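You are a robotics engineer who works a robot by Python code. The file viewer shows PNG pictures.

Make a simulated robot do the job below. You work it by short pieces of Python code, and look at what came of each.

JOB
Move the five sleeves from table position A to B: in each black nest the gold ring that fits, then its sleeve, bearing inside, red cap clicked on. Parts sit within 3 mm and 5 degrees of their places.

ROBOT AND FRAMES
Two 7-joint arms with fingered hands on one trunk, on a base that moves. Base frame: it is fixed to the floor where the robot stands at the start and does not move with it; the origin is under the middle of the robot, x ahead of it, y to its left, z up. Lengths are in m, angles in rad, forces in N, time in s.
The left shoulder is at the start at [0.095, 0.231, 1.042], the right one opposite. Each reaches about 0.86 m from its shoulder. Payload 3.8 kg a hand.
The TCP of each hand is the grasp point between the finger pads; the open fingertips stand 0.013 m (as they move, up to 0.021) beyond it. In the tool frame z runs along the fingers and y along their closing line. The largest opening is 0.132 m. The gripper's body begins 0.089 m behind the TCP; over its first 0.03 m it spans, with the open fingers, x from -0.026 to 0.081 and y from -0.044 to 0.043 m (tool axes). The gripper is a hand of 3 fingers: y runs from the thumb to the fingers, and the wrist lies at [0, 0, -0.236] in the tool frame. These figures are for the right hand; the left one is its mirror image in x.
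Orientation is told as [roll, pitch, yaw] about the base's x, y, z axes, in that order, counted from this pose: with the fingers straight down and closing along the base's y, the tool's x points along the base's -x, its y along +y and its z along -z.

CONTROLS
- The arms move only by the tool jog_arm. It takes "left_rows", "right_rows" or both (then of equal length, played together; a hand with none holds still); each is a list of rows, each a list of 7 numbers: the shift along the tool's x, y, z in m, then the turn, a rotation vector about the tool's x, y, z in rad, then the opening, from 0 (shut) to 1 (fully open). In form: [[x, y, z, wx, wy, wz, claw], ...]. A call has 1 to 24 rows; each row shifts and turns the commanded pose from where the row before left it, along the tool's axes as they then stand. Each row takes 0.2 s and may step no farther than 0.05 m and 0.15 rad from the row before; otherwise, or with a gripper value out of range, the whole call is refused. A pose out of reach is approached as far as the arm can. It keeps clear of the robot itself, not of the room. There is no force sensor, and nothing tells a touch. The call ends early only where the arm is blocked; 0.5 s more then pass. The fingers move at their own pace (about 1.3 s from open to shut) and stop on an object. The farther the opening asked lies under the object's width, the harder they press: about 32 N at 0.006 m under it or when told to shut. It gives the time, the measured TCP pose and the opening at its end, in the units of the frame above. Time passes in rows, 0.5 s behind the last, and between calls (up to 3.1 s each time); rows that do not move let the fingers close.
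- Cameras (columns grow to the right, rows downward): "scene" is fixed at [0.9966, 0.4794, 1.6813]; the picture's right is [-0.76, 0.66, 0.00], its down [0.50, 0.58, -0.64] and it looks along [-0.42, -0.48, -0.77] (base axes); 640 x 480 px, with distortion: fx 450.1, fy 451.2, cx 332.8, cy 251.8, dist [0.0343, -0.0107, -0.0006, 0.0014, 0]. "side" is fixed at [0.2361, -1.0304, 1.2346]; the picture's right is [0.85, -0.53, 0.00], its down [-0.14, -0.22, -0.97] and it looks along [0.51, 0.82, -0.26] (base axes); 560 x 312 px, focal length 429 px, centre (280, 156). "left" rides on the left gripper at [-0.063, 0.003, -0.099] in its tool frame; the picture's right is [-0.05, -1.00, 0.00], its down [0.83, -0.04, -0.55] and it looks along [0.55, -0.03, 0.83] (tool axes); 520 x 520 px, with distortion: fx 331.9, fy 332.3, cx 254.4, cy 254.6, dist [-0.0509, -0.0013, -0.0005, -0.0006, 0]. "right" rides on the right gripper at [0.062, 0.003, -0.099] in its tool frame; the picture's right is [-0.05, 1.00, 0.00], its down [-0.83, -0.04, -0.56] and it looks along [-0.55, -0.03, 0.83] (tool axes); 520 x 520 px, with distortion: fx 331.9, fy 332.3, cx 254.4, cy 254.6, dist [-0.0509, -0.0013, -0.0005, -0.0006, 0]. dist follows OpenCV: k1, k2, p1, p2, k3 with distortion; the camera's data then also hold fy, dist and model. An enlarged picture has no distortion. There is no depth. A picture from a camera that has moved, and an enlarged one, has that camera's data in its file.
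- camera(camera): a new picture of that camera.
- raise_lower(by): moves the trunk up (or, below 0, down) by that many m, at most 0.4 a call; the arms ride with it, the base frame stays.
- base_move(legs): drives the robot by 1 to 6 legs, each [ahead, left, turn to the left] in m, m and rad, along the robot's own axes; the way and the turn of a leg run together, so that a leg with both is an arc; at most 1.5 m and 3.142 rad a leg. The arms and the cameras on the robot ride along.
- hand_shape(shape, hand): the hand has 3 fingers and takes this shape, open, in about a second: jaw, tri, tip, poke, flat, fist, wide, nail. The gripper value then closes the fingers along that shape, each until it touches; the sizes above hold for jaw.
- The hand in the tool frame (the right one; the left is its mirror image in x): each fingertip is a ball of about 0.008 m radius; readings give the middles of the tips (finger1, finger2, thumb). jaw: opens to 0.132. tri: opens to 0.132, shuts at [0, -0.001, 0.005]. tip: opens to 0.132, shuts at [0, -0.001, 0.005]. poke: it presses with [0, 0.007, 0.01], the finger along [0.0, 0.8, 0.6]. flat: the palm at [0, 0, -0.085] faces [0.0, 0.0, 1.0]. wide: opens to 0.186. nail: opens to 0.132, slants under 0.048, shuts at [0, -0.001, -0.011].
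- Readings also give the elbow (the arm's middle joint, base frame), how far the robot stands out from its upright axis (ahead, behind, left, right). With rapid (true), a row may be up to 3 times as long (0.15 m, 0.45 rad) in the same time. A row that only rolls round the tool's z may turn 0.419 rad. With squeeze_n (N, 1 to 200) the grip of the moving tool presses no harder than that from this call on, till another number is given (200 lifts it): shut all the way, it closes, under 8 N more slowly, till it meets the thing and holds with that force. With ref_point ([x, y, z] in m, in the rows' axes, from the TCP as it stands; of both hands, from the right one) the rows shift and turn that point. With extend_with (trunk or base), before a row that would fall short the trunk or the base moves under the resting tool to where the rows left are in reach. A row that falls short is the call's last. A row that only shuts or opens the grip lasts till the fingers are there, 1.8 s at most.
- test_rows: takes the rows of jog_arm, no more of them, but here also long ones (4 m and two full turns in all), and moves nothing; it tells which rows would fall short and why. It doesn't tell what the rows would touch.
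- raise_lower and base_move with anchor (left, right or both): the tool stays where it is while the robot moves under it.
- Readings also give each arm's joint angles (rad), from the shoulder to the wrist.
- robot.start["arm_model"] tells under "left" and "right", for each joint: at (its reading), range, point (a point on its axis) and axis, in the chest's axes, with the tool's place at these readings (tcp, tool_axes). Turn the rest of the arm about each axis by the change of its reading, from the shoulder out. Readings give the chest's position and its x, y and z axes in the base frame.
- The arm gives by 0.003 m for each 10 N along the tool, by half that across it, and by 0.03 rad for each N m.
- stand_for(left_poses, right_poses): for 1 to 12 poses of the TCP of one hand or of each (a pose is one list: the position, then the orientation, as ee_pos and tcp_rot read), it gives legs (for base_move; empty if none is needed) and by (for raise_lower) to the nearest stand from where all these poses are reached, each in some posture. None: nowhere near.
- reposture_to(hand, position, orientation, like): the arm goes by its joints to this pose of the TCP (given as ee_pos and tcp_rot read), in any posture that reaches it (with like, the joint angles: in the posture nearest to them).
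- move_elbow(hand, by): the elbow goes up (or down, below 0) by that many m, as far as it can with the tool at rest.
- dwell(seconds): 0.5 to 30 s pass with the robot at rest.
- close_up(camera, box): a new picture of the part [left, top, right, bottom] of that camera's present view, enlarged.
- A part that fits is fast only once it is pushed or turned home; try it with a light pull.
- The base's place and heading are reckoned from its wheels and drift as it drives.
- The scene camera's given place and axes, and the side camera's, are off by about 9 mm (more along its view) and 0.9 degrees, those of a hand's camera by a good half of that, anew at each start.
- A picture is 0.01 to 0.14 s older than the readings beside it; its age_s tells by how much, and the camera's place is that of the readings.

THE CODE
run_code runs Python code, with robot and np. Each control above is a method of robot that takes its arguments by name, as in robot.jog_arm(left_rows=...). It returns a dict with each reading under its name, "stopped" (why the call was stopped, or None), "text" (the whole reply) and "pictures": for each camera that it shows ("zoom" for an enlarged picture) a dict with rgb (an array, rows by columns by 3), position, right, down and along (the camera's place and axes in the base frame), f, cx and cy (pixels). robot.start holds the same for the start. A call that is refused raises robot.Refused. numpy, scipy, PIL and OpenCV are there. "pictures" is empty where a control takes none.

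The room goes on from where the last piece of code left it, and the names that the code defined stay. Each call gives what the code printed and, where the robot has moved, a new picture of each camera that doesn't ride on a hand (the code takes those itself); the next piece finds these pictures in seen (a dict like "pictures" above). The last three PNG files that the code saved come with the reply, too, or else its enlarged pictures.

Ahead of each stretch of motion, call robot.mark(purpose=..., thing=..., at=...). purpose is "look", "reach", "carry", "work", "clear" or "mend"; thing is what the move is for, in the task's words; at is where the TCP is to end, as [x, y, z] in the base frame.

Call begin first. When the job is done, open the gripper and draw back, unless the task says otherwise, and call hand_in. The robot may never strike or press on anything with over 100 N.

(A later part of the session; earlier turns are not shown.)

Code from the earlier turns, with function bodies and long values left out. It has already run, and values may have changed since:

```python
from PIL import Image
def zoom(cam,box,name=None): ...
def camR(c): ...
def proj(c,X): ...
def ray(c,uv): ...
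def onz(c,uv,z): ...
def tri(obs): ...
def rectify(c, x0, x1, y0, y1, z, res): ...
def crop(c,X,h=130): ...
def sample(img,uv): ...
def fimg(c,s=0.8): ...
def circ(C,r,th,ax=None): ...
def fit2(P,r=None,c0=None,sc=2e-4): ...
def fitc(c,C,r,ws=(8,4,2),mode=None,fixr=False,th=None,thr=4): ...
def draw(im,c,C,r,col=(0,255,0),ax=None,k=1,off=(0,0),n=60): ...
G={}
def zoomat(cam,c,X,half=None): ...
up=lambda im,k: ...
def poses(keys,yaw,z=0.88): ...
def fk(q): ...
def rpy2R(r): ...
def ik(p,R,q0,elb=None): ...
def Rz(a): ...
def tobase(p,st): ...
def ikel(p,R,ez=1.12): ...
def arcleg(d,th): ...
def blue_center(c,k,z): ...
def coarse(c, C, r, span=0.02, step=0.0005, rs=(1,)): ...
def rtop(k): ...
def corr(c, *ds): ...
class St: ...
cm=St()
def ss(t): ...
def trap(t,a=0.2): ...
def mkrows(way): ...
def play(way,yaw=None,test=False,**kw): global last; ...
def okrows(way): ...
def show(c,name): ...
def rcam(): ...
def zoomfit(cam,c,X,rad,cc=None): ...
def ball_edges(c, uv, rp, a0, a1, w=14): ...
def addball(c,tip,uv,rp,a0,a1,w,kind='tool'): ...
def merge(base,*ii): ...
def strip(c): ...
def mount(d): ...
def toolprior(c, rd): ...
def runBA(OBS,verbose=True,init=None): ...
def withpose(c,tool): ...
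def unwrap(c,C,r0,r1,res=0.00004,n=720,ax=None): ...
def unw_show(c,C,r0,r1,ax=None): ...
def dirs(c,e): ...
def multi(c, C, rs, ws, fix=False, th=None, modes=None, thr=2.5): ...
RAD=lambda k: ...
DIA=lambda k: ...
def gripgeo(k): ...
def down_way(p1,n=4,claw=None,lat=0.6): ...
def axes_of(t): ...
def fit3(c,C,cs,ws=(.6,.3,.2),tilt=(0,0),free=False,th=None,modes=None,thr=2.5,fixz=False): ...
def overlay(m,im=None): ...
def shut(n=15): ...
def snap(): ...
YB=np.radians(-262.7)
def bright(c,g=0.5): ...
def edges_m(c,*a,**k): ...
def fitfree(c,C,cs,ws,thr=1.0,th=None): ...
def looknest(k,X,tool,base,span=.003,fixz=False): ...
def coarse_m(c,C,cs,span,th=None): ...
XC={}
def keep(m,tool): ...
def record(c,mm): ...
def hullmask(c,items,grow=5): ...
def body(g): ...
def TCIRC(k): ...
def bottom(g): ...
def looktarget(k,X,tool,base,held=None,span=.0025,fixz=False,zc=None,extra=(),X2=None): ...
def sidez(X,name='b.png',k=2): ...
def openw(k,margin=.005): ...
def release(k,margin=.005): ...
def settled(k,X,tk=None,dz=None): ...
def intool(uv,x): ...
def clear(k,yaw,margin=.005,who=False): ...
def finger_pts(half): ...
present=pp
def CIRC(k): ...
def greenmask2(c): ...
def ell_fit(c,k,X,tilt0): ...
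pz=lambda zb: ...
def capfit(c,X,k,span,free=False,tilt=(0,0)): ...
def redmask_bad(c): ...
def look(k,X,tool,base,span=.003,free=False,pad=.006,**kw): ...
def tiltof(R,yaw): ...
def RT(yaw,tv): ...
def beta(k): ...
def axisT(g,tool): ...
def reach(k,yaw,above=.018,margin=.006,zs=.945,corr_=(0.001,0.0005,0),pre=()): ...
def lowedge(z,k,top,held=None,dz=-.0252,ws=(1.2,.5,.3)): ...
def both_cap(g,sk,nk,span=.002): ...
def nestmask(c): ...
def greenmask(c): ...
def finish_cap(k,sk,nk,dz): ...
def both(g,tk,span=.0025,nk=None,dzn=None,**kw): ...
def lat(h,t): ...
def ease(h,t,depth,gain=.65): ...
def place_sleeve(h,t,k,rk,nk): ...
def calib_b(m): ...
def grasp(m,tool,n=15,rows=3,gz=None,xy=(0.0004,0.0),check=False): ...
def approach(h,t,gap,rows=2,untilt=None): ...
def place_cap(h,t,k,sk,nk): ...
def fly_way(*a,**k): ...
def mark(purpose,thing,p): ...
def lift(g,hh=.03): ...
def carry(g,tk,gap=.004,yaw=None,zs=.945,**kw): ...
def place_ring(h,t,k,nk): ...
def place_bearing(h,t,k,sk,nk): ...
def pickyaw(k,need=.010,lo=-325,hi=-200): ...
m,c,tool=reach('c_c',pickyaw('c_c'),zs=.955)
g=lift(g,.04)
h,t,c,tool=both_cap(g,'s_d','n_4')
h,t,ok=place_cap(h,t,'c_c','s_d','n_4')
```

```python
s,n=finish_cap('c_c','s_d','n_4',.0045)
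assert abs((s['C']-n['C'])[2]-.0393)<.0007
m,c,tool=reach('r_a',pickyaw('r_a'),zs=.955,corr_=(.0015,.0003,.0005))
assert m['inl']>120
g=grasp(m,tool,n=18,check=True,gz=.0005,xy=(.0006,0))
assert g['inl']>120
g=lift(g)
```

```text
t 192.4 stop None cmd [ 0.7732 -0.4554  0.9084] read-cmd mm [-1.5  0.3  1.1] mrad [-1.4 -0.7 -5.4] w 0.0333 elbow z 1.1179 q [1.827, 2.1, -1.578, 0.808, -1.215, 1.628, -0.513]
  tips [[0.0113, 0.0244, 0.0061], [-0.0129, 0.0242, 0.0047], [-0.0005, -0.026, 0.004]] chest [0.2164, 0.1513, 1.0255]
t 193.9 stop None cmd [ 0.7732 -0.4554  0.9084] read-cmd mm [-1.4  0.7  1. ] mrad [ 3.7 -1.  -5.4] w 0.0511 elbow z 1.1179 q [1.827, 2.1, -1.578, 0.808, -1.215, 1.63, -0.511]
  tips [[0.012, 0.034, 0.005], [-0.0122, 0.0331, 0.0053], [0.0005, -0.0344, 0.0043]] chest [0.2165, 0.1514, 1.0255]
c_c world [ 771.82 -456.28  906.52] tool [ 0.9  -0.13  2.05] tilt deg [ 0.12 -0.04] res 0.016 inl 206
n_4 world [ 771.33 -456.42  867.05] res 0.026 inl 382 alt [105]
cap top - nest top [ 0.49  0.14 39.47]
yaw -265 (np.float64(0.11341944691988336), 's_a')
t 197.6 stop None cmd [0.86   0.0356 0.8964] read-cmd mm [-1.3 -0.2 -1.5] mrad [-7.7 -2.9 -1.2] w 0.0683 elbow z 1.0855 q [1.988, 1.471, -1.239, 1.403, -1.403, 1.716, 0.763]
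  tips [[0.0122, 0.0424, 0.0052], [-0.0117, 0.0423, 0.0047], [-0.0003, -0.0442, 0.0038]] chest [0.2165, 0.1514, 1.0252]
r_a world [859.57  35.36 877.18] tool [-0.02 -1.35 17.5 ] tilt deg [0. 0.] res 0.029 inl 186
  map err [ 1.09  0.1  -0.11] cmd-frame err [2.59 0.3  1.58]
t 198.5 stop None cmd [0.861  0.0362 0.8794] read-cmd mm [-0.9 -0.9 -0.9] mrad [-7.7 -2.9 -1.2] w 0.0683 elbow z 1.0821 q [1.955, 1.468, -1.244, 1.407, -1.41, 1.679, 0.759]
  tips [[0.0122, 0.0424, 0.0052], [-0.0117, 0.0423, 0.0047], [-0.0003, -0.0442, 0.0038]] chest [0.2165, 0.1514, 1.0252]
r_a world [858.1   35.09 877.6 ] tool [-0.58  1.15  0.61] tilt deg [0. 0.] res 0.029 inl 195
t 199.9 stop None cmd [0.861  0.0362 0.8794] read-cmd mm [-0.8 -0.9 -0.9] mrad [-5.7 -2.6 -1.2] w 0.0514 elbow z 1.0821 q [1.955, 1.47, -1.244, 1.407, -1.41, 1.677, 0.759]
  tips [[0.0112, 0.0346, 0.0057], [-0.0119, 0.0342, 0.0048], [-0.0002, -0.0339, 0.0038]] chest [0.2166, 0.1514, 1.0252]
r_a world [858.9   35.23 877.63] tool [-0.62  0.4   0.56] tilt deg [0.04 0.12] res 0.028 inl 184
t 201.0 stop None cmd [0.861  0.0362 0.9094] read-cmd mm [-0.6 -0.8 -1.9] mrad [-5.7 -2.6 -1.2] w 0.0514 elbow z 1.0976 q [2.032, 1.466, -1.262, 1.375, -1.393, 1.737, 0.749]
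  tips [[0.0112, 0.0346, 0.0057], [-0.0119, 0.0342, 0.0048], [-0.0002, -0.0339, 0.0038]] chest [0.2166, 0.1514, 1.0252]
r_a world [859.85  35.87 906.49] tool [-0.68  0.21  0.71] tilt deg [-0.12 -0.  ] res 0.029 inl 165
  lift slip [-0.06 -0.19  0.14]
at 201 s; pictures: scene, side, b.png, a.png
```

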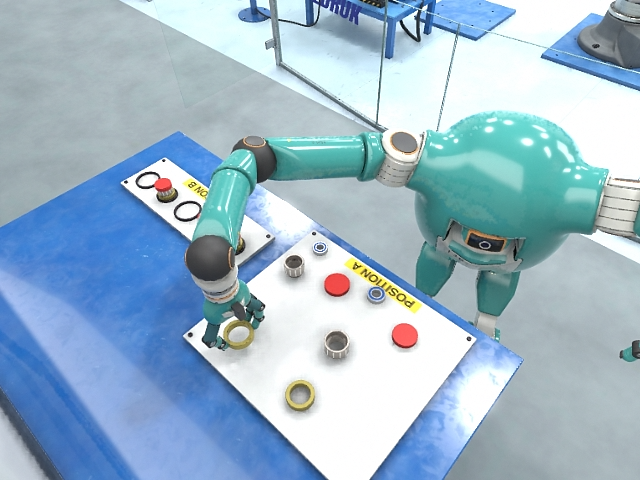

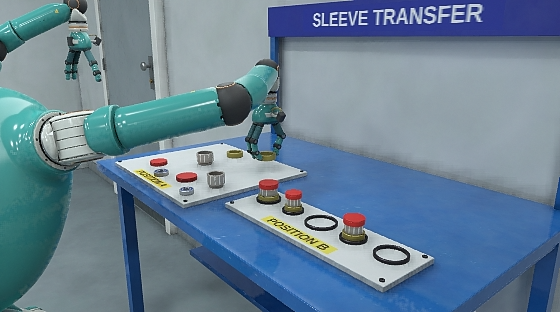

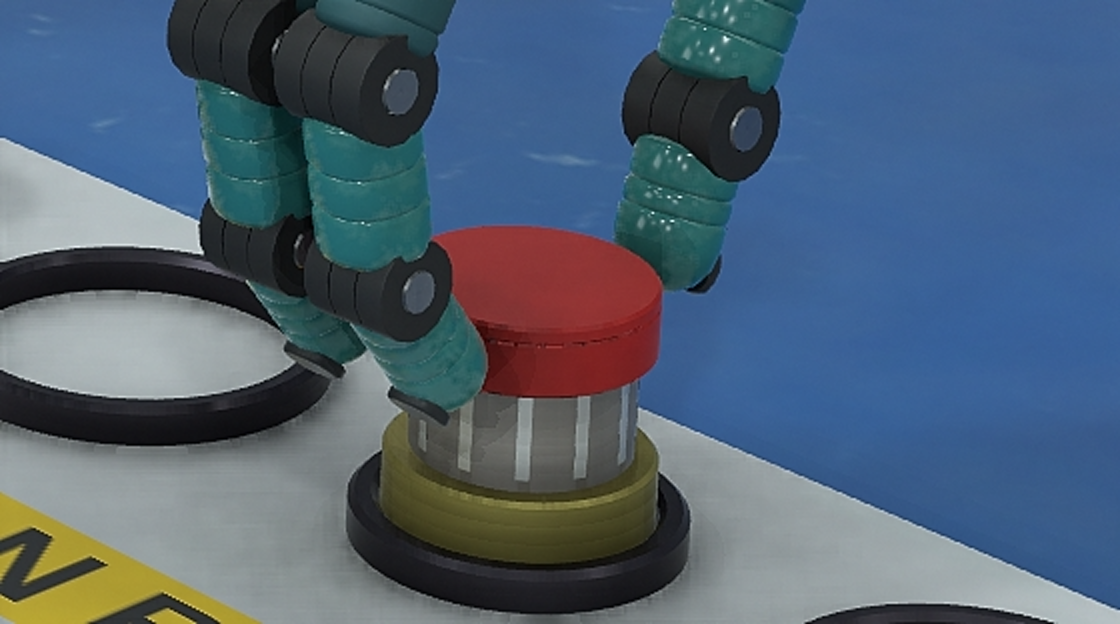

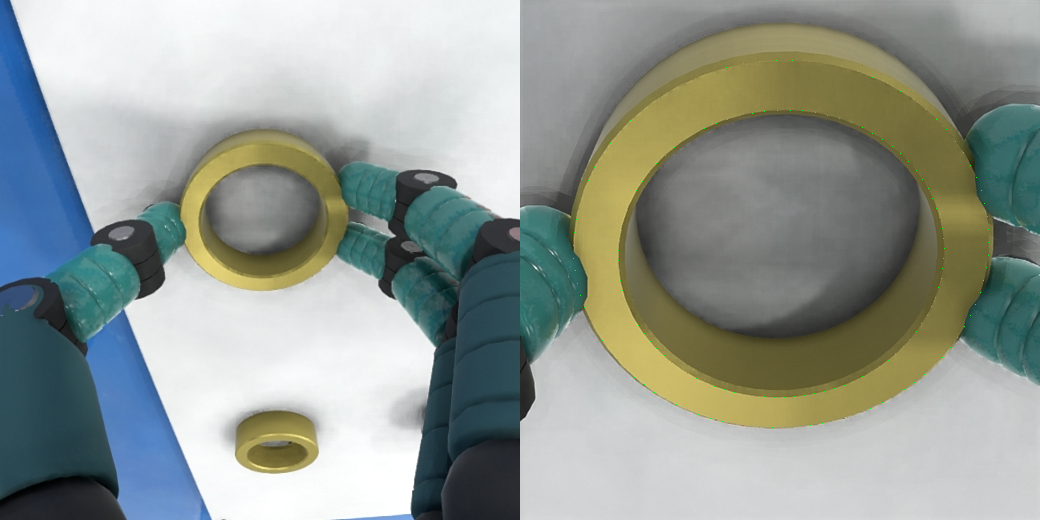

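```python
XC['n_3']=(np.array([.7483,-.2810,.8672])+np.array([.7722,-.4558,.8668]))/2; print(XC['n_3']-G['n_3']['C'])
assert carry(g,'n_3',gap=.0045,zs=.952,h0=.7,nu=2.5)
h,t,c,tool=both(g,'n_3',span=.003)
assert t['inl']>180 and h['inl']>130
h,t,ok=place_ring(h,t,'r_a','n_3'); print(ok)
```

```text
[ 0.001   0.0011 -0.0006]
t 204.1 stop None cmd [ 0.7606 -0.369   0.8882] read-cmd mm [-2.5  1.1  0.2] mrad [-0.8  1.4 -1.3] w 0.0512 elbow z 1.1251 q [1.911, 2.262, -1.585, 1.332, -1.241, 1.553, -0.157]
  tips [[0.0119, 0.0339, 0.0049], [-0.0119, 0.0342, 0.0048], [-0.0002, -0.0339, 0.0038]] chest [0.2165, 0.1512, 1.0257]
r_a world [ 757.98 -367.98  888.02] tool [-0.7   0.    0.75] tilt deg [-0.13  0.01] res 0.014 inl 173
n_3 world [ 759.69 -369.61  868.12] res 0.032 inl 312 alt [81]
  target - bottom mm [ 1.72 -1.59 -3.91]
t 204.8 stop None cmd [ 0.7621 -0.3705  0.8846] read-cmd mm [-3.   0.2  0. ] mrad [-0.6  0.4 -1.3] w 0.0512 elbow z 1.1243 q [1.909, 2.253, -1.595, 1.319, -1.237, 1.541, -0.166]
  tips [[0.0119, 0.0339, 0.0049], [-0.0119, 0.0342, 0.0048], [-0.0002, -0.0339, 0.0038]] chest [0.2165, 0.1513, 1.0257]
r_a world [ 759.51 -370.05  884.03] tool [-0.69  0.01  0.74] tilt deg [-0.16 -0.04] res 0.029 inl 177
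n_3 world [ 758.84 -369.87  867.9 ] res 0.033 inl 236 alt [70]
  target - bottom mm [-0.68  0.22 -0.12]
NOT CENTRED
False
at 205 s; pictures: scene, side, a.png
```

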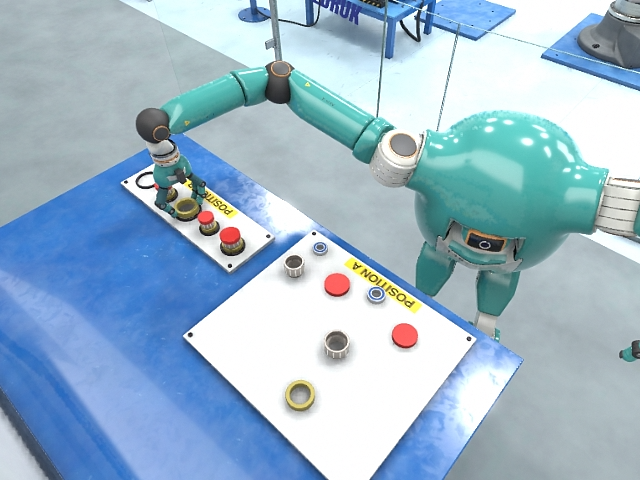

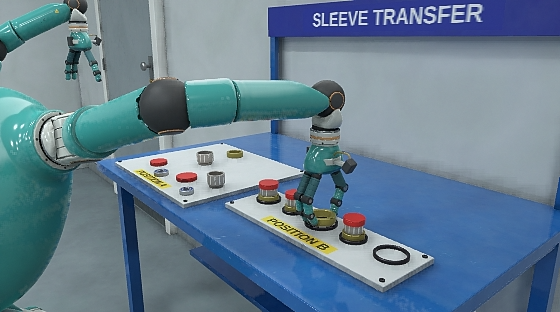

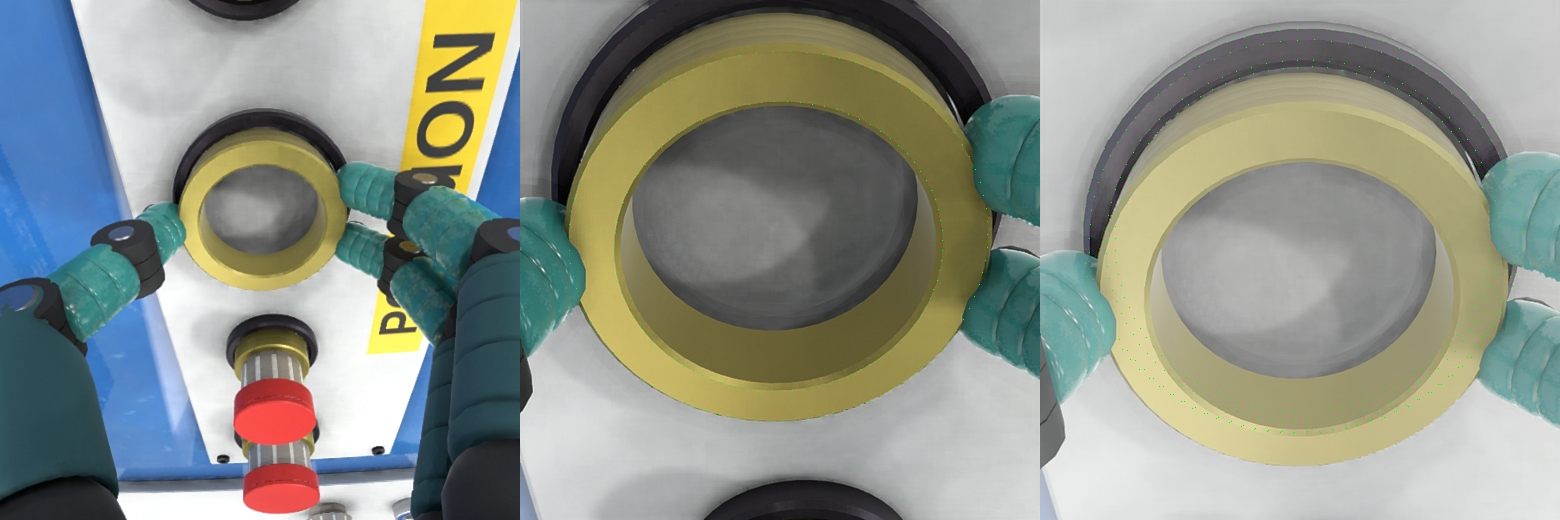

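```python
d=t['C']-bottom(h)
play([(cm.p+np.r_[d[:2]*.8,0],cm.R,cm.claw)]); h,t,c,tool=both(h,'n_3',span=.001)
def place_ring(h,t,k,nk):
    if lat(h,t)>.0003 and (bottom(h)-t['C'])[2]>.001:
        approach(h,t,.0005); h,t,c,tool=both(h,nk,span=.001)
    if lat(h,t)>.0006:
        d=t['C']-bottom(h); play([(cm.p+np.r_[d[:2]*.8,0],cm.R,cm.claw)]); h,t,c,tool=both(h,nk,span=.001)
    if lat(h,t)>.0006 or t['inl']<150: print('NOT CENTRED'); return h,t,False
    T0=h['T'].copy(); ease(h,t,.0013+max(0,h['T'][2])); h,t,c,tool=both(h,nk,span=.001); print('  slip',np.round((h['T']-T0)*1000,2))
    if (t['C']-bottom(h))[2]<.0004 or lat(h,t)>.0006 or abs(h['T']-T0).max()>.0006: print('NOT IN'); return h,t,False
    release(k); s,c,tool=settled(k,t['C']+[0,0,.0098],nk,.0098); return s,t,abs(XC[k][2]-XC[nk][2]-.0098)<.0006
h,t,ok=place_ring(h,t,'r_a','n_3'); print(ok)
```

```text
t 205.3 stop None cmd [ 0.7616 -0.3703  0.8846] read-cmd mm [-2.7  0.7  0.3] mrad [-0.6  0.4 -1.3] w 0.0512 elbow z 1.1266 q [1.909, 2.257, -1.597, 1.326, -1.237, 1.538, -0.162]
  tips [[0.0119, 0.0339, 0.0049], [-0.0119, 0.0342, 0.0048], [-0.0002, -0.0339, 0.0038]] chest [0.2165, 0.1513, 1.0257]
r_a world [ 759.24 -369.14  884.07] tool [-0.7   0.    0.74] tilt deg [-0.14 -0.07] res 0.030 inl 174
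n_3 world [ 759.4  -369.44  868.33] res 0.031 inl 290 alt [78]
  target - bottom mm [ 0.14 -0.26  0.26]
t 206.0 stop None cmd [ 0.7617 -0.3705  0.8828] read-cmd mm [-0.6  1.1  1.4] mrad [-0.6  0.4 -1.3] w 0.0512 elbow z 1.1236 q [1.908, 2.255, -1.6, 1.323, -1.236, 1.534, -0.166]
  tips [[0.0119, 0.0339, 0.0049], [-0.0119, 0.0342, 0.0048], [-0.0002, -0.0339, 0.0038]] chest [0.2166, 0.1513, 1.0257]
r_a world [ 760.01 -368.99  882.38] tool [-0.7   0.    0.75] tilt deg [-0.21 -0.02] res 0.030 inl 173
n_3 world [ 759.54 -368.7   868.08] res 0.032 inl 233 alt [76]
  target - bottom mm [-0.48  0.35  1.7 ]
  slip [-0.   -0.    0.01]
t 207.2 stop None cmd [ 0.7617 -0.3705  0.8828] read-cmd mm [-0.7  1.1  1.4] mrad [-0.6  0.4 -1.3] w 0.0667 elbow z 1.1236 q [1.908, 2.255, -1.6, 1.323, -1.234, 1.534, -0.166]
  tips [[0.0123, 0.0415, 0.0045], [-0.0117, 0.0413, 0.0048], [0.0, -0.0434, 0.0039]] chest [0.2164, 0.1513, 1.0257]
r_a world [ 760.33 -368.63  877.67] tool [-1.05 -0.52  5.5 ] tilt deg [0.06 0.13] res 0.028 inl 196
n_3 world [ 759.58 -368.64  868.05] res 0.033 inl 293 alt [92]
  part top - target top mm [0.75 0.01 9.62]
True
at 207 s; pictures: scene, side, a.png
```

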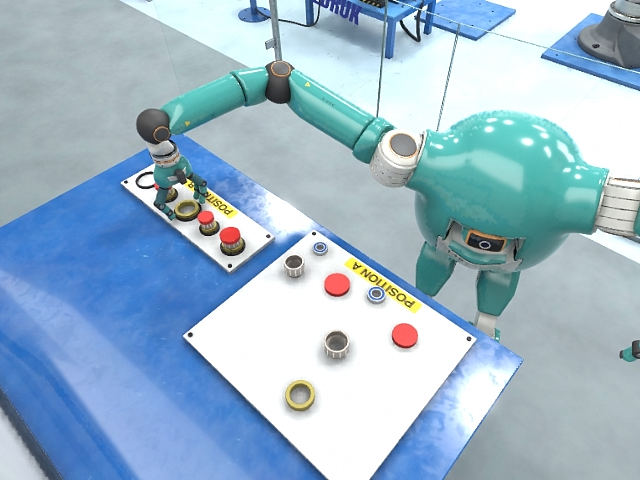

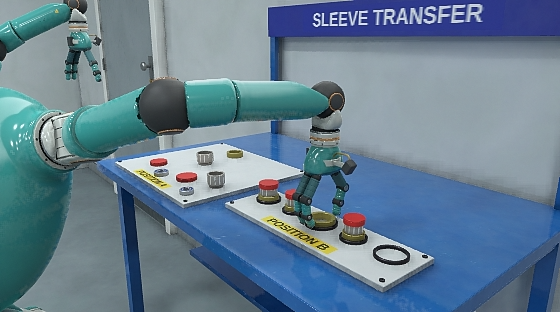

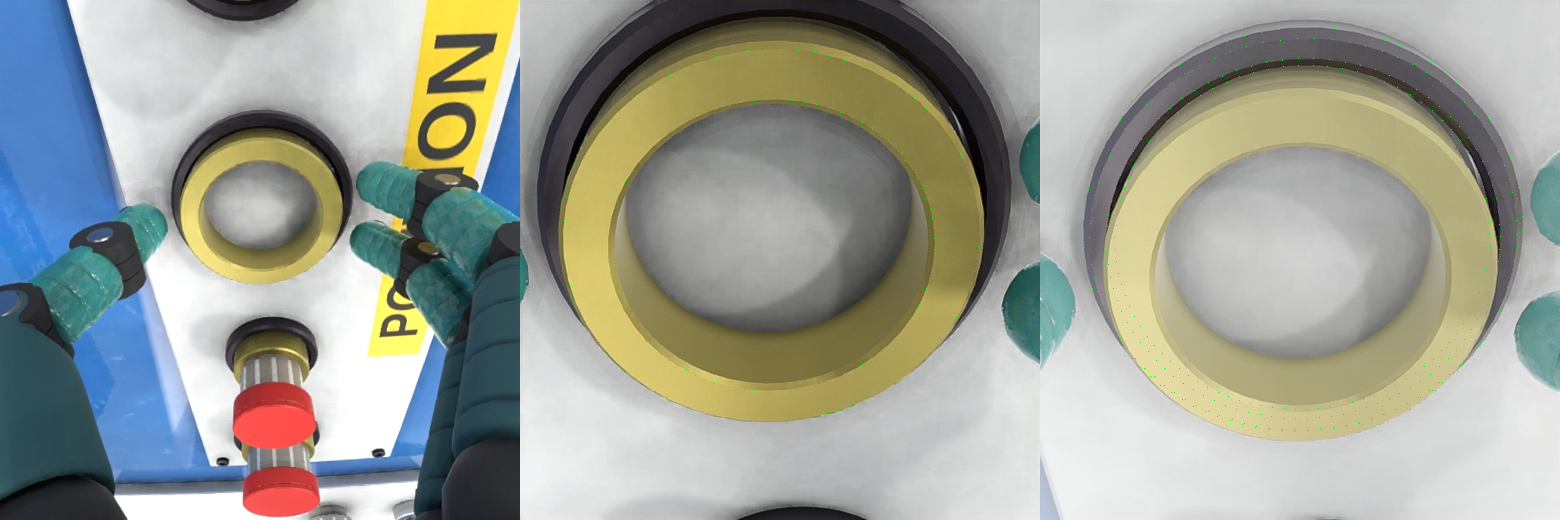

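```python
m,c,tool=reach('s_c',pickyaw('s_c'),above=.02,zs=.955)
assert m['inl']>120
g=grasp(m,tool,n=20,xy=(.0004,.0002))
assert g['inl']>120 and np.degrees(np.linalg.norm(g['tilt']))<2.5
assert carry(g,'r_a',gap=.0045,zs=.968)
h,t,c,tool=both(g,'r_a',nk='n_3',dzn=.0098)
assert t['inl']>120 and h['inl']>130 and abs((t['C']-t['n']['C'])[2]-.0098)<.0005
h,t,ok=place_sleeve(h,t,'s_c','r_a','n_3'); print(ok)
sz=sidez(t['C']+[0,0,.015])
```

```text
yaw -265 (np.float64(0.0435358365762778), 'r_c')
t 211.4 stop None cmd [0.7231 0.1714 0.9134] read-cmd mm [-2.1  0.2 -0. ] mrad [-6.  -0.  -1.2] w 0.0613 elbow z 1.0977 q [2.107, 1.3, -1.208, 1.798, -1.309, 1.726, 1.36]
  tips [[0.0121, 0.0394, 0.0045], [-0.0116, 0.0395, 0.0044], [0.0009, -0.0395, 0.004]] chest [0.2165, 0.1497, 1.0232]
s_c world [723.29 171.66 898.27] tool [-0.08 -2.57 14.57] tilt deg [0. 0.] res 0.017 inl 186
  map err [1.19 0.78 0.85] cmd-frame err [3.24 0.78 1.37]
t 213.8 stop None cmd [0.7254 0.1721 0.8948] read-cmd mm [-1.  -0.4 -0.5] mrad [-6.  -0.  -1.2] w 0.0429 elbow z 1.0936 q [2.073, 1.293, -1.216, 1.799, -1.337, 1.695, 1.354]
  tips [[0.0123, 0.0298, 0.0049], [-0.0121, 0.0289, 0.0053], [0.0, -0.0299, 0.0042]] chest [0.2166, 0.1496, 1.0232]
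s_c world [724.34 170.58 897.41] tool [ 1.66  0.59 -3.25] tilt deg [ 0.64 -0.02] res 0.019 inl 185
t 218.2 stop None cmd [ 0.7623 -0.3678  0.9145] read-cmd mm [-3.7 -0.6 -1.1] mrad [ 0.  -0.2 -1.4] w 0.043 elbow z 1.1222 q [1.965, 2.253, -1.532, 1.309, -1.299, 1.651, -0.147]
  tips [[0.0123, 0.0298, 0.0049], [-0.0121, 0.0289, 0.0053], [0.0, -0.0299, 0.0042]] chest [0.2152, 0.151, 1.0256]
s_c world [ 759.01 -369.82  916.82] tool [ 1.75  0.29 -3.24] tilt deg [0.2 0. ] res 0.017 inl 181
n_3 world [ 759.76 -370.25  867.98] res 0.032 inl 316 alt [83]
r_a world [ 760.5  -370.24  877.86] res 0.030 inl 196 alt [105]
  target - nest [0.74 0.01 9.88]
  target - bottom mm [ 1.49 -0.55 -2.96]
t 218.9 stop None cmd [ 0.7636 -0.3683  0.9119] read-cmd mm [-3.9  0.2 -1. ] mrad [-1.6 -3.5 -0.3] w 0.043 elbow z 1.1239 q [1.963, 2.246, -1.538, 1.302, -1.297, 1.644, -0.148]
  tips [[0.0123, 0.0298, 0.0049], [-0.0121, 0.0289, 0.0053], [0.0, -0.0299, 0.0042]] chest [0.2152, 0.151, 1.0256]
s_c world [ 760.12 -369.77  914.31] tool [ 1.75  0.29 -3.25] tilt deg [ 0.24 -0.06] res 0.018 inl 187
n_3 world [ 759.   -369.73  867.71] res 0.032 inl 289 alt [146]
r_a world [ 759.74 -369.75  877.51] res 0.030 inl 163 alt [104]
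  target - nest [ 0.74 -0.02  9.8 ]
  target - bottom mm [-0.41 -0.13 -0.8 ]
t 219.6 stop None cmd [ 0.7633 -0.3683  0.9081] read-cmd mm [-2.5  0.9 -0.2] mrad [-1.8 -1.5 -1.4] w 0.043 elbow z 1.1204 q [1.962, 2.248, -1.546, 1.306, -1.293, 1.632, -0.148]
  tips [[0.0123, 0.0298, 0.0049], [-0.0121, 0.0289, 0.0053], [0.0, -0.0299, 0.0042]] chest [0.2151, 0.151, 1.0256]
s_c world [ 760.69 -369.72  910.9 ] tool [ 1.8   0.31 -3.29] tilt deg [ 0.25 -0.06] res 0.019 inl 184
n_3 world [ 759.52 -369.65  867.29] res 0.033 inl 284 alt [132]
r_a world [ 760.33 -369.66  877.1 ] res 0.027 inl 163 alt [105]
  target - nest [ 0.8  -0.01  9.81]
  target - bottom mm [-0.4 -0.1  2.2]
  slip [ 0.05  0.02 -0.04]
t 220.5 stop None cmd [ 0.7633 -0.3683  0.9006] read-cmd mm [-2.2  0.4  0.1] mrad [ 0.4 -3.2  0.7] w 0.043 elbow z 1.1235 q [1.957, 2.25, -1.567, 1.314, -1.285, 1.609, -0.147]
  tips [[0.0123, 0.0298, 0.0049], [-0.0121, 0.0289, 0.0053], [0.0, -0.0299, 0.0042]] chest [0.2152, 0.151, 1.0256]
t 221.6 stop None cmd [ 0.7633 -0.3683  0.9006] read-cmd mm [-2.2  0.4  0.1] mrad [ 0.4 -3.2  0.7] w 0.0583 elbow z 1.1235 q [1.957, 2.25, -1.567, 1.314, -1.285, 1.607, -0.147]
  tips [[0.0122, 0.0376, 0.0057], [-0.0122, 0.0382, 0.0048], [-0.0001, -0.0375, 0.004]] chest [0.2152, 0.151, 1.0256]
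s_c world [ 760.37 -370.29  903.42] tool [ 1.74  0.3  -2.9 ] tilt deg [0.16 0.08] res 0.018 inl 180
n_3 world [ 759.2  -370.21  867.62] res 0.032 inl 307 alt [89]
  part top - target top mm [ 1.17 -0.09 35.8 ]
True
at 222 s; pictures: scene, side, a.png, b.png
```

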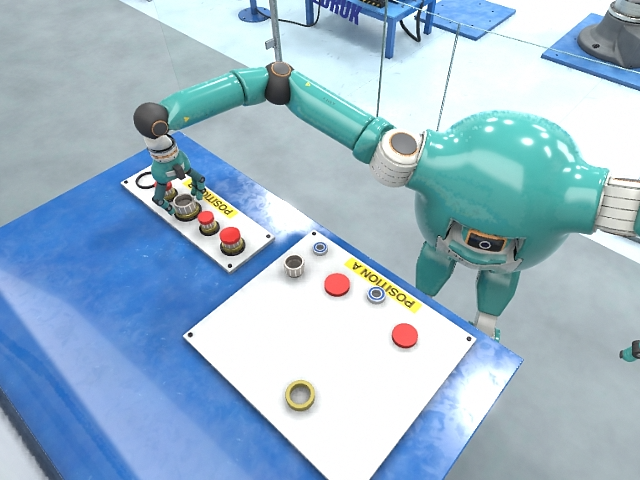

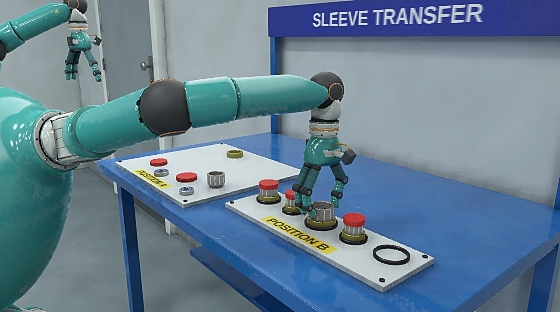

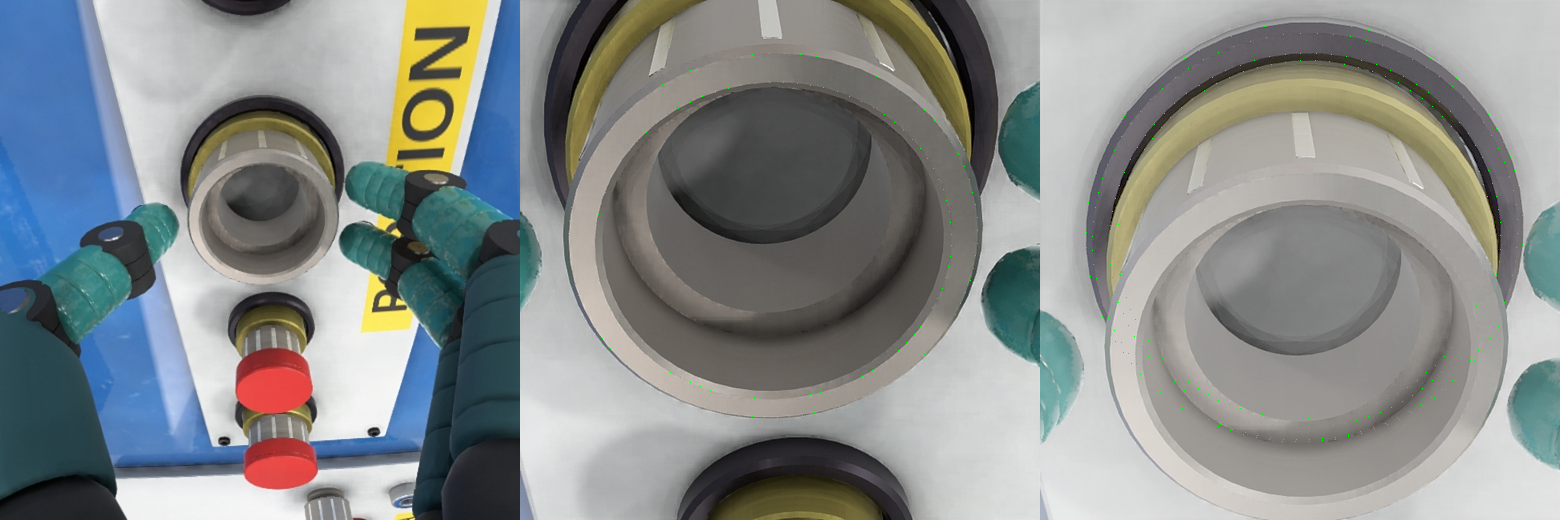

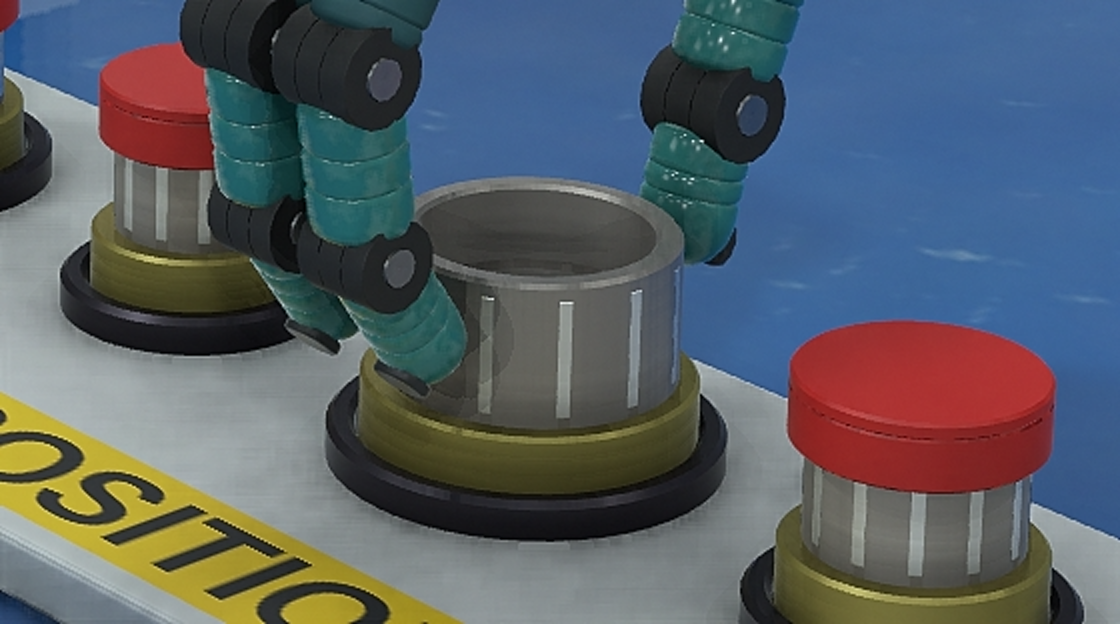

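```python
m,c,tool=reach('b_b',pickyaw('b_b',need=.02),zs=.955,corr_=(.002,.0005,.0005))
assert m['inl']>100
calib_b(m)
g=grasp(m,tool,n=8,xy=(.0006,.0003),check=True,gz=.0021)
assert g['inl']>200
g=lift(g)
```

```text
yaw -265 (np.float64(0.042806404059726785), 'c_a')
t 225.6 stop None cmd [0.5762 0.1311 0.8954] read-cmd mm [-1.3 -0.5  1. ] mrad [-0.6 -3.6 -1.2] w 0.051 elbow z 1.1054 q [2.063, 1.421, -1.096, 2.365, -1.196, 1.628, 1.801]
  tips [[0.0124, 0.0331, 0.0045], [-0.0116, 0.0339, 0.0048], [0.0002, -0.0338, 0.0039]] chest [0.2153, 0.151, 1.0252]
b_b world [574.9  130.22 873.99] tool [ 0.03 -0.23 21.6 ] tilt deg [0. 0.] res 0.008 inl 120
  map err [ 0.67 -0.35  0.27] cmd-frame err [1.81 0.42 0.1 ]
[574.9  130.23 873.99] [17.58 19.81 12.67 10.44] res 0.007 [240, 198, 240, 214]
t 226.4 stop None cmd [0.5763 0.1316 0.8759] read-cmd mm [-1.3 -0.7  0.2] mrad [ 1.1 -8.4 -0.2] w 0.051 elbow z 1.0949 q [2.019, 1.417, -1.114, 2.388, -1.253, 1.597, 1.81]
  tips [[0.0124, 0.0331, 0.0045], [-0.0116, 0.0339, 0.0048], [0.0002, -0.0338, 0.0039]] chest [0.2151, 0.151, 1.0253]
b_b world [575.19 130.71 874.31] tool [0.18 0.15 2.21] tilt deg [0. 0.] res 0.009 inl 384
t 227.3 stop None cmd [0.5763 0.1316 0.8759] read-cmd mm [-1.2 -0.5  0.4] mrad [  2.5 -11.3  -0.2] w 0.0358 elbow z 1.0949 q [2.021, 1.417, -1.114, 2.388, -1.255, 1.597, 1.812]
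  tips [[0.0113, 0.0251, 0.0056], [-0.0127, 0.0255, 0.0047], [-0.0003, -0.0282, 0.0041]] chest [0.2151, 0.151, 1.0253]
b_b world [575.39 131.63 874.15] tool [ 0.2  -0.7   2.34] tilt deg [-0.05 -0.06] res 0.011 inl 368
t 228.4 stop None cmd [0.5763 0.1316 0.9059] read-cmd mm [-3.   0.6 -0.1] mrad [-0.4 -4.6  0.8] w 0.0337 elbow z 1.1117 q [2.117, 1.426, -1.11, 2.353, -1.159, 1.637, 1.799]
  tips [[0.0124, 0.0227, 0.0057], [-0.0121, 0.0239, 0.0052], [0.0, -0.0269, 0.0038]] chest [0.2164, 0.1513, 1.0231]
b_b world [574.45 132.23 903.07] tool [ 0.08 -0.82  2.56] tilt deg [ 0.1  -0.08] res 0.009 inl 388
  lift slip [-0.12 -0.12  0.22]
at 228 s; pictures: scene, side, a.png
```

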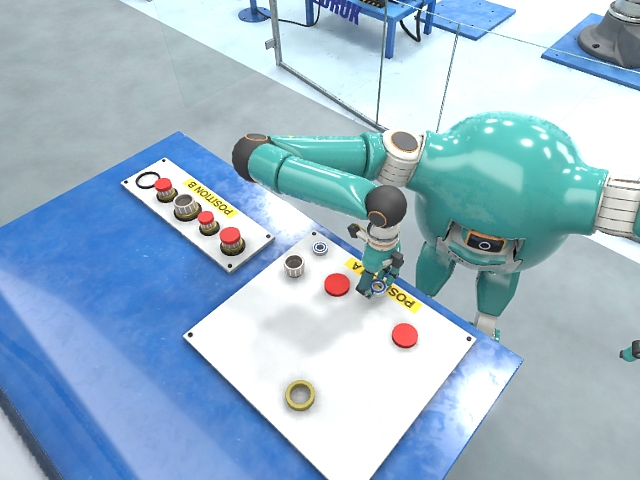

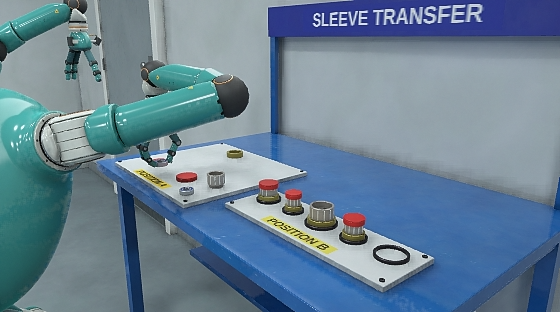

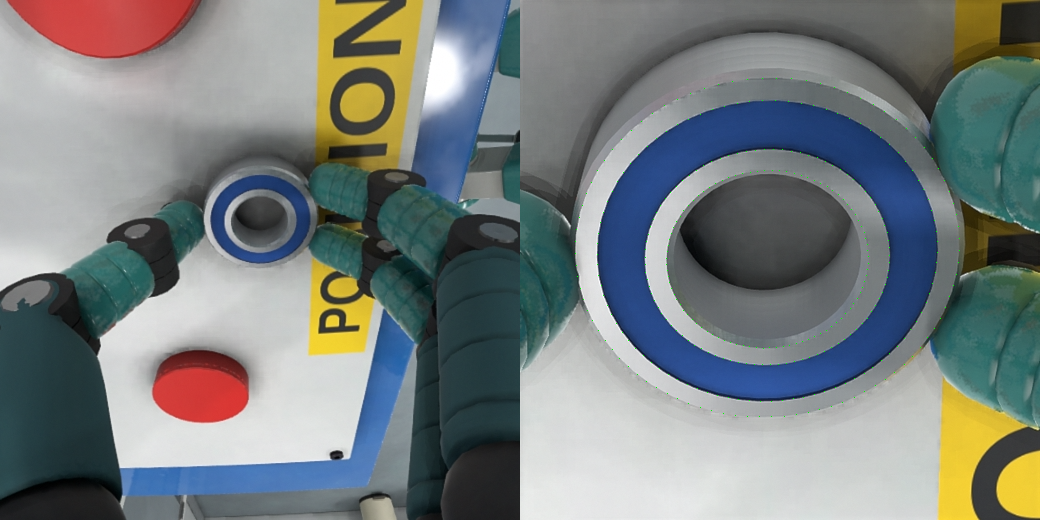

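```python
assert carry(g,'s_c',gap=.004,zs=.95,h0=.7,nu=2.5)
h,t,c,tool=both(g,'s_c',nk='n_3',dzn=.0359)
assert t['inl']>130 and h['inl']>200
h,t,ok=place_bearing(h,t,'b_b','s_c','n_3'); print(ok)
sz=sidez(t['C'])
```

```text
t 232.4 stop None cmd [ 0.7625 -0.3701  0.9222] read-cmd mm [-5.  -0.1  0.7] mrad [-3.6  0.7  0.8] w 0.0334 elbow z 1.1288 q [1.934, 2.248, -1.496, 1.272, -1.279, 1.672, -0.173]
  tips [[0.0124, 0.0227, 0.0057], [-0.0121, 0.0239, 0.0052], [0.0, -0.0269, 0.0038]] chest [0.2161, 0.1505, 1.0255]
b_b world [ 758.48 -371.08  919.75] tool [-0.03 -0.96  2.53] tilt deg [-0.35 -0.03] res 0.008 inl 418
n_3 world [ 759.28 -369.8   867.72] res 0.033 inl 293 alt [105]
s_c world [ 760.44 -369.84  903.45] res 0.016 inl 236 alt [99]
  target - nest [ 1.16 -0.04 35.74]
  target - bottom mm [ 1.95  1.31 -4.3 ]
t 233.2 stop None cmd [ 0.7643 -0.3689  0.9186] read-cmd mm [-2.3  0.1  0.3] mrad [-3.6  0.7  0.8] w 0.0334 elbow z 1.1246 q [1.93, 2.239, -1.506, 1.269, -1.274, 1.658, -0.169]
  tips [[0.0124, 0.0227, 0.0057], [-0.0121, 0.0239, 0.0052], [0.0, -0.0269, 0.0038]] chest [0.216, 0.1505, 1.0255]
b_b world [ 762.3  -369.04  916.06] tool [-0.02 -0.96  2.53] tilt deg [-0.34 -0.07] res 0.009 inl 414
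n_3 world [ 761.23 -369.15  865.65] res 0.074 inl 78 alt [72]
s_c world [ 761.02 -369.24  904.11] res 0.015 inl 222 alt [85]
  target - nest [-0.21 -0.09 38.45]
  target - bottom mm [-1.3  -0.13  0.04]
POOR FIT
False
at 233 s; pictures: scene, side, a.png, b.png
```

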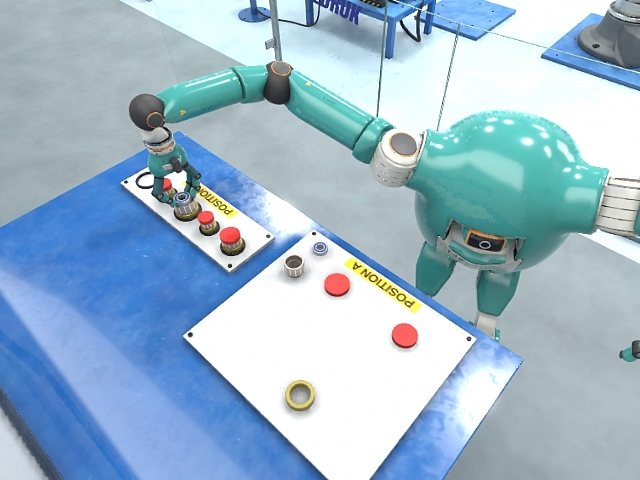

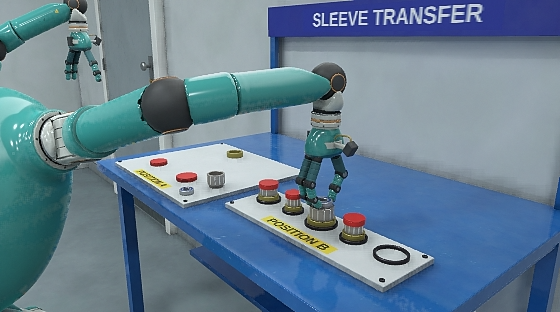

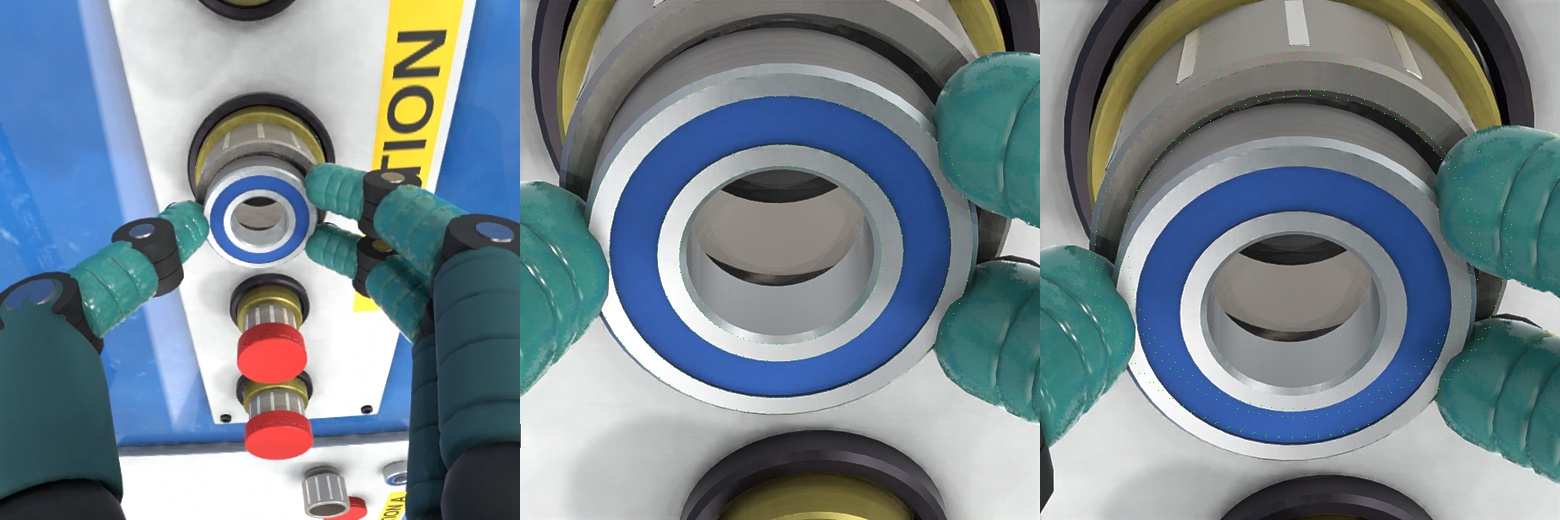

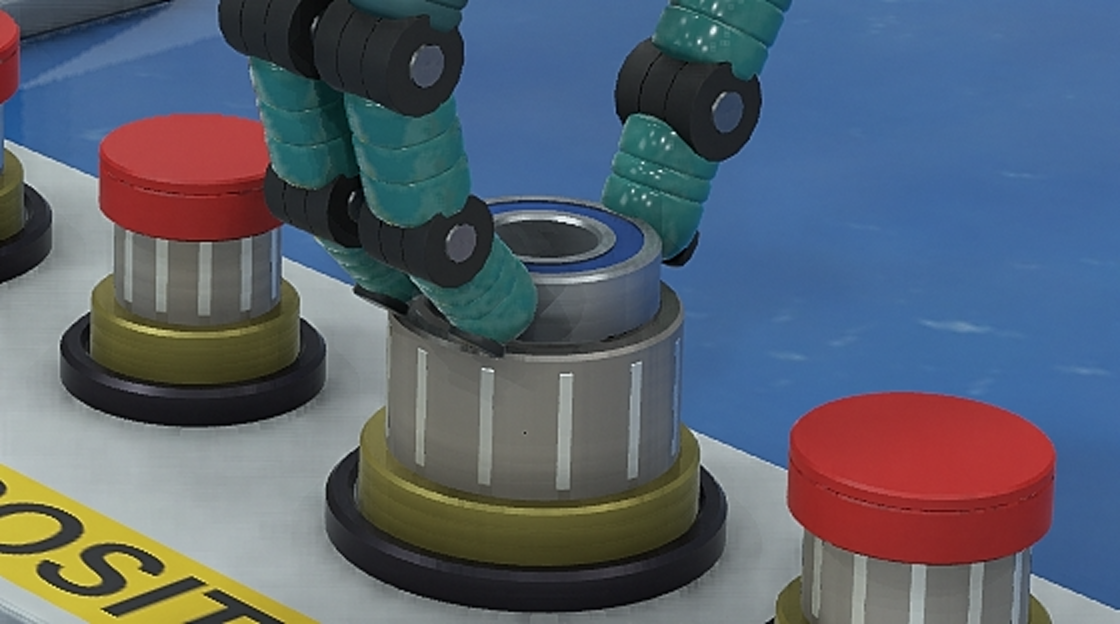

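```python
def drop_bearing(h,t,k,sk,nk):
    for i in range(4):
        d=t['C']-bottom(h)
        if t['inl']<150 or h['inl']<200: print('POOR FIT'); return h,t,False
        if lat(h,t)<.0003 and d[2]>-.0007: break
        if i==3: print('NOT CENTRED'); return h,t,False
        dz=d[2]+(.0004 if lat(h,t)>.0005 else .0001)
        play([(cm.p+np.r_[d[:2]*.8,dz],cm.R,cm.claw)]); h,t,c,tool=both(h,sk,span=.0025,nk=nk,dzn=.0359)
    assert abs((t['C']-t['n']['C'])[2]-.0359)<.0005
    release(k,.004); c,tool=snap(); X=tool[0]+XC[sk]-cm.p
    t=look(sk,X,tool,c,free=True,span=.002); keep(t,tool); b=look(k,t['C']-[0,0,.0012],tool,c,free=True,span=.001)
    d=b['C']-t['C']; print('bearing top - sleeve top',np.round(d*1000,2))
    Image.fromarray(np.hstack([c['rgb'],overlay(b),overlay(t)])).save('a.png')
    return b,t,(b['inl']>200 and -.0018<d[2]<-.0005 and np.degrees(np.linalg.norm(b['tilt']))<1.5)
h,t,c,tool=both(h,'s_c',span=.0025,nk='n_3',dzn=.0359)
h,t,ok=drop_bearing(h,t,'b_b','s_c','n_3'); print(ok)
sz=sidez(t['C'])
```

```text
b_b world [ 762.31 -369.01  916.03] tool [-0.04 -0.97  2.56] tilt deg [-0.3  -0.07] res 0.018 inl 409
n_3 world [ 759.85 -369.2   868.35] res 0.033 inl 298 alt [77]
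s_c world [ 761.02 -369.23  904.1 ] res 0.015 inl 217 alt [102]
  target - nest [ 1.17 -0.02 35.75]
  target - bottom mm [-1.3  -0.15  0.07]
t 233.7 stop None cmd [ 0.7633 -0.369   0.9191] read-cmd mm [-2.7  0.9 -1.3] mrad [-3.6  0.7  0.8] w 0.0334 elbow z 1.1261 q [1.93, 2.243, -1.506, 1.274, -1.274, 1.658, -0.168]
  tips [[0.0124, 0.0227, 0.0057], [-0.0121, 0.0239, 0.0052], [0.0, -0.0269, 0.0038]] chest [0.216, 0.1505, 1.0255]
b_b world [ 761.36 -368.85  915.19] tool [-0.05 -0.99  2.55] tilt deg [-0.31 -0.06] res 0.013 inl 409
n_3 world [ 759.62 -369.59  867.56] res 0.033 inl 288 alt [80]
s_c world [ 760.79 -369.63  903.28] res 0.015 inl 268 alt [107]
  target - nest [ 1.16 -0.04 35.72]
  target - bottom mm [-0.59 -0.71  0.09]
t 234.1 stop None cmd [ 0.7628 -0.3696  0.9196] read-cmd mm [-3.  -0.1  0.2] mrad [-3.6  0.7  0.8] w 0.0334 elbow z 1.1261 q [1.93, 2.244, -1.504, 1.274, -1.274, 1.66, -0.169]
  tips [[0.0124, 0.0227, 0.0057], [-0.0121, 0.0239, 0.0052], [0.0, -0.0269, 0.0038]] chest [0.2161, 0.1504, 1.0255]
b_b world [ 760.17 -369.36  916.72] tool [-0.03 -0.98  2.53] tilt deg [-0.31  0.02] res 0.008 inl 423
n_3 world [ 759.01 -369.35  868.34] res 0.033 inl 294 alt [83]
s_c world [ 760.21 -369.42  904.17] res 0.016 inl 278 alt [96]
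  target - nest [ 1.2  -0.08 35.83]
  target - bottom mm [ 0.05 -0.   -0.55]
t 235.3 stop None cmd [ 0.7628 -0.3696  0.9196] read-cmd mm [-3.1 -0.1  0.5] mrad [-3.6  0.7 -1.2] w 0.046 elbow z 1.1261 q [1.93, 2.244, -1.503, 1.274, -1.274, 1.66, -0.169]
  tips [[0.0115, 0.0317, 0.006], [-0.0114, 0.0313, 0.0046], [0.0, -0.0318, 0.0041]] chest [0.216, 0.1505, 1.0255]
s_c world [ 760.04 -369.35  904.24] tool [-0.1  -1.2  15.31] tilt deg [-0.08  0.15] res 0.017 inl 194
b_b world [ 760.16 -369.64  902.6 ] tool [ 0.19 -1.33 16.95] tilt deg [0.1  0.06] res 0.009 inl 478
bearing top - sleeve top [ 0.12 -0.29 -1.65]
True
at 235 s; pictures: scene, side, a.png, b.png
```

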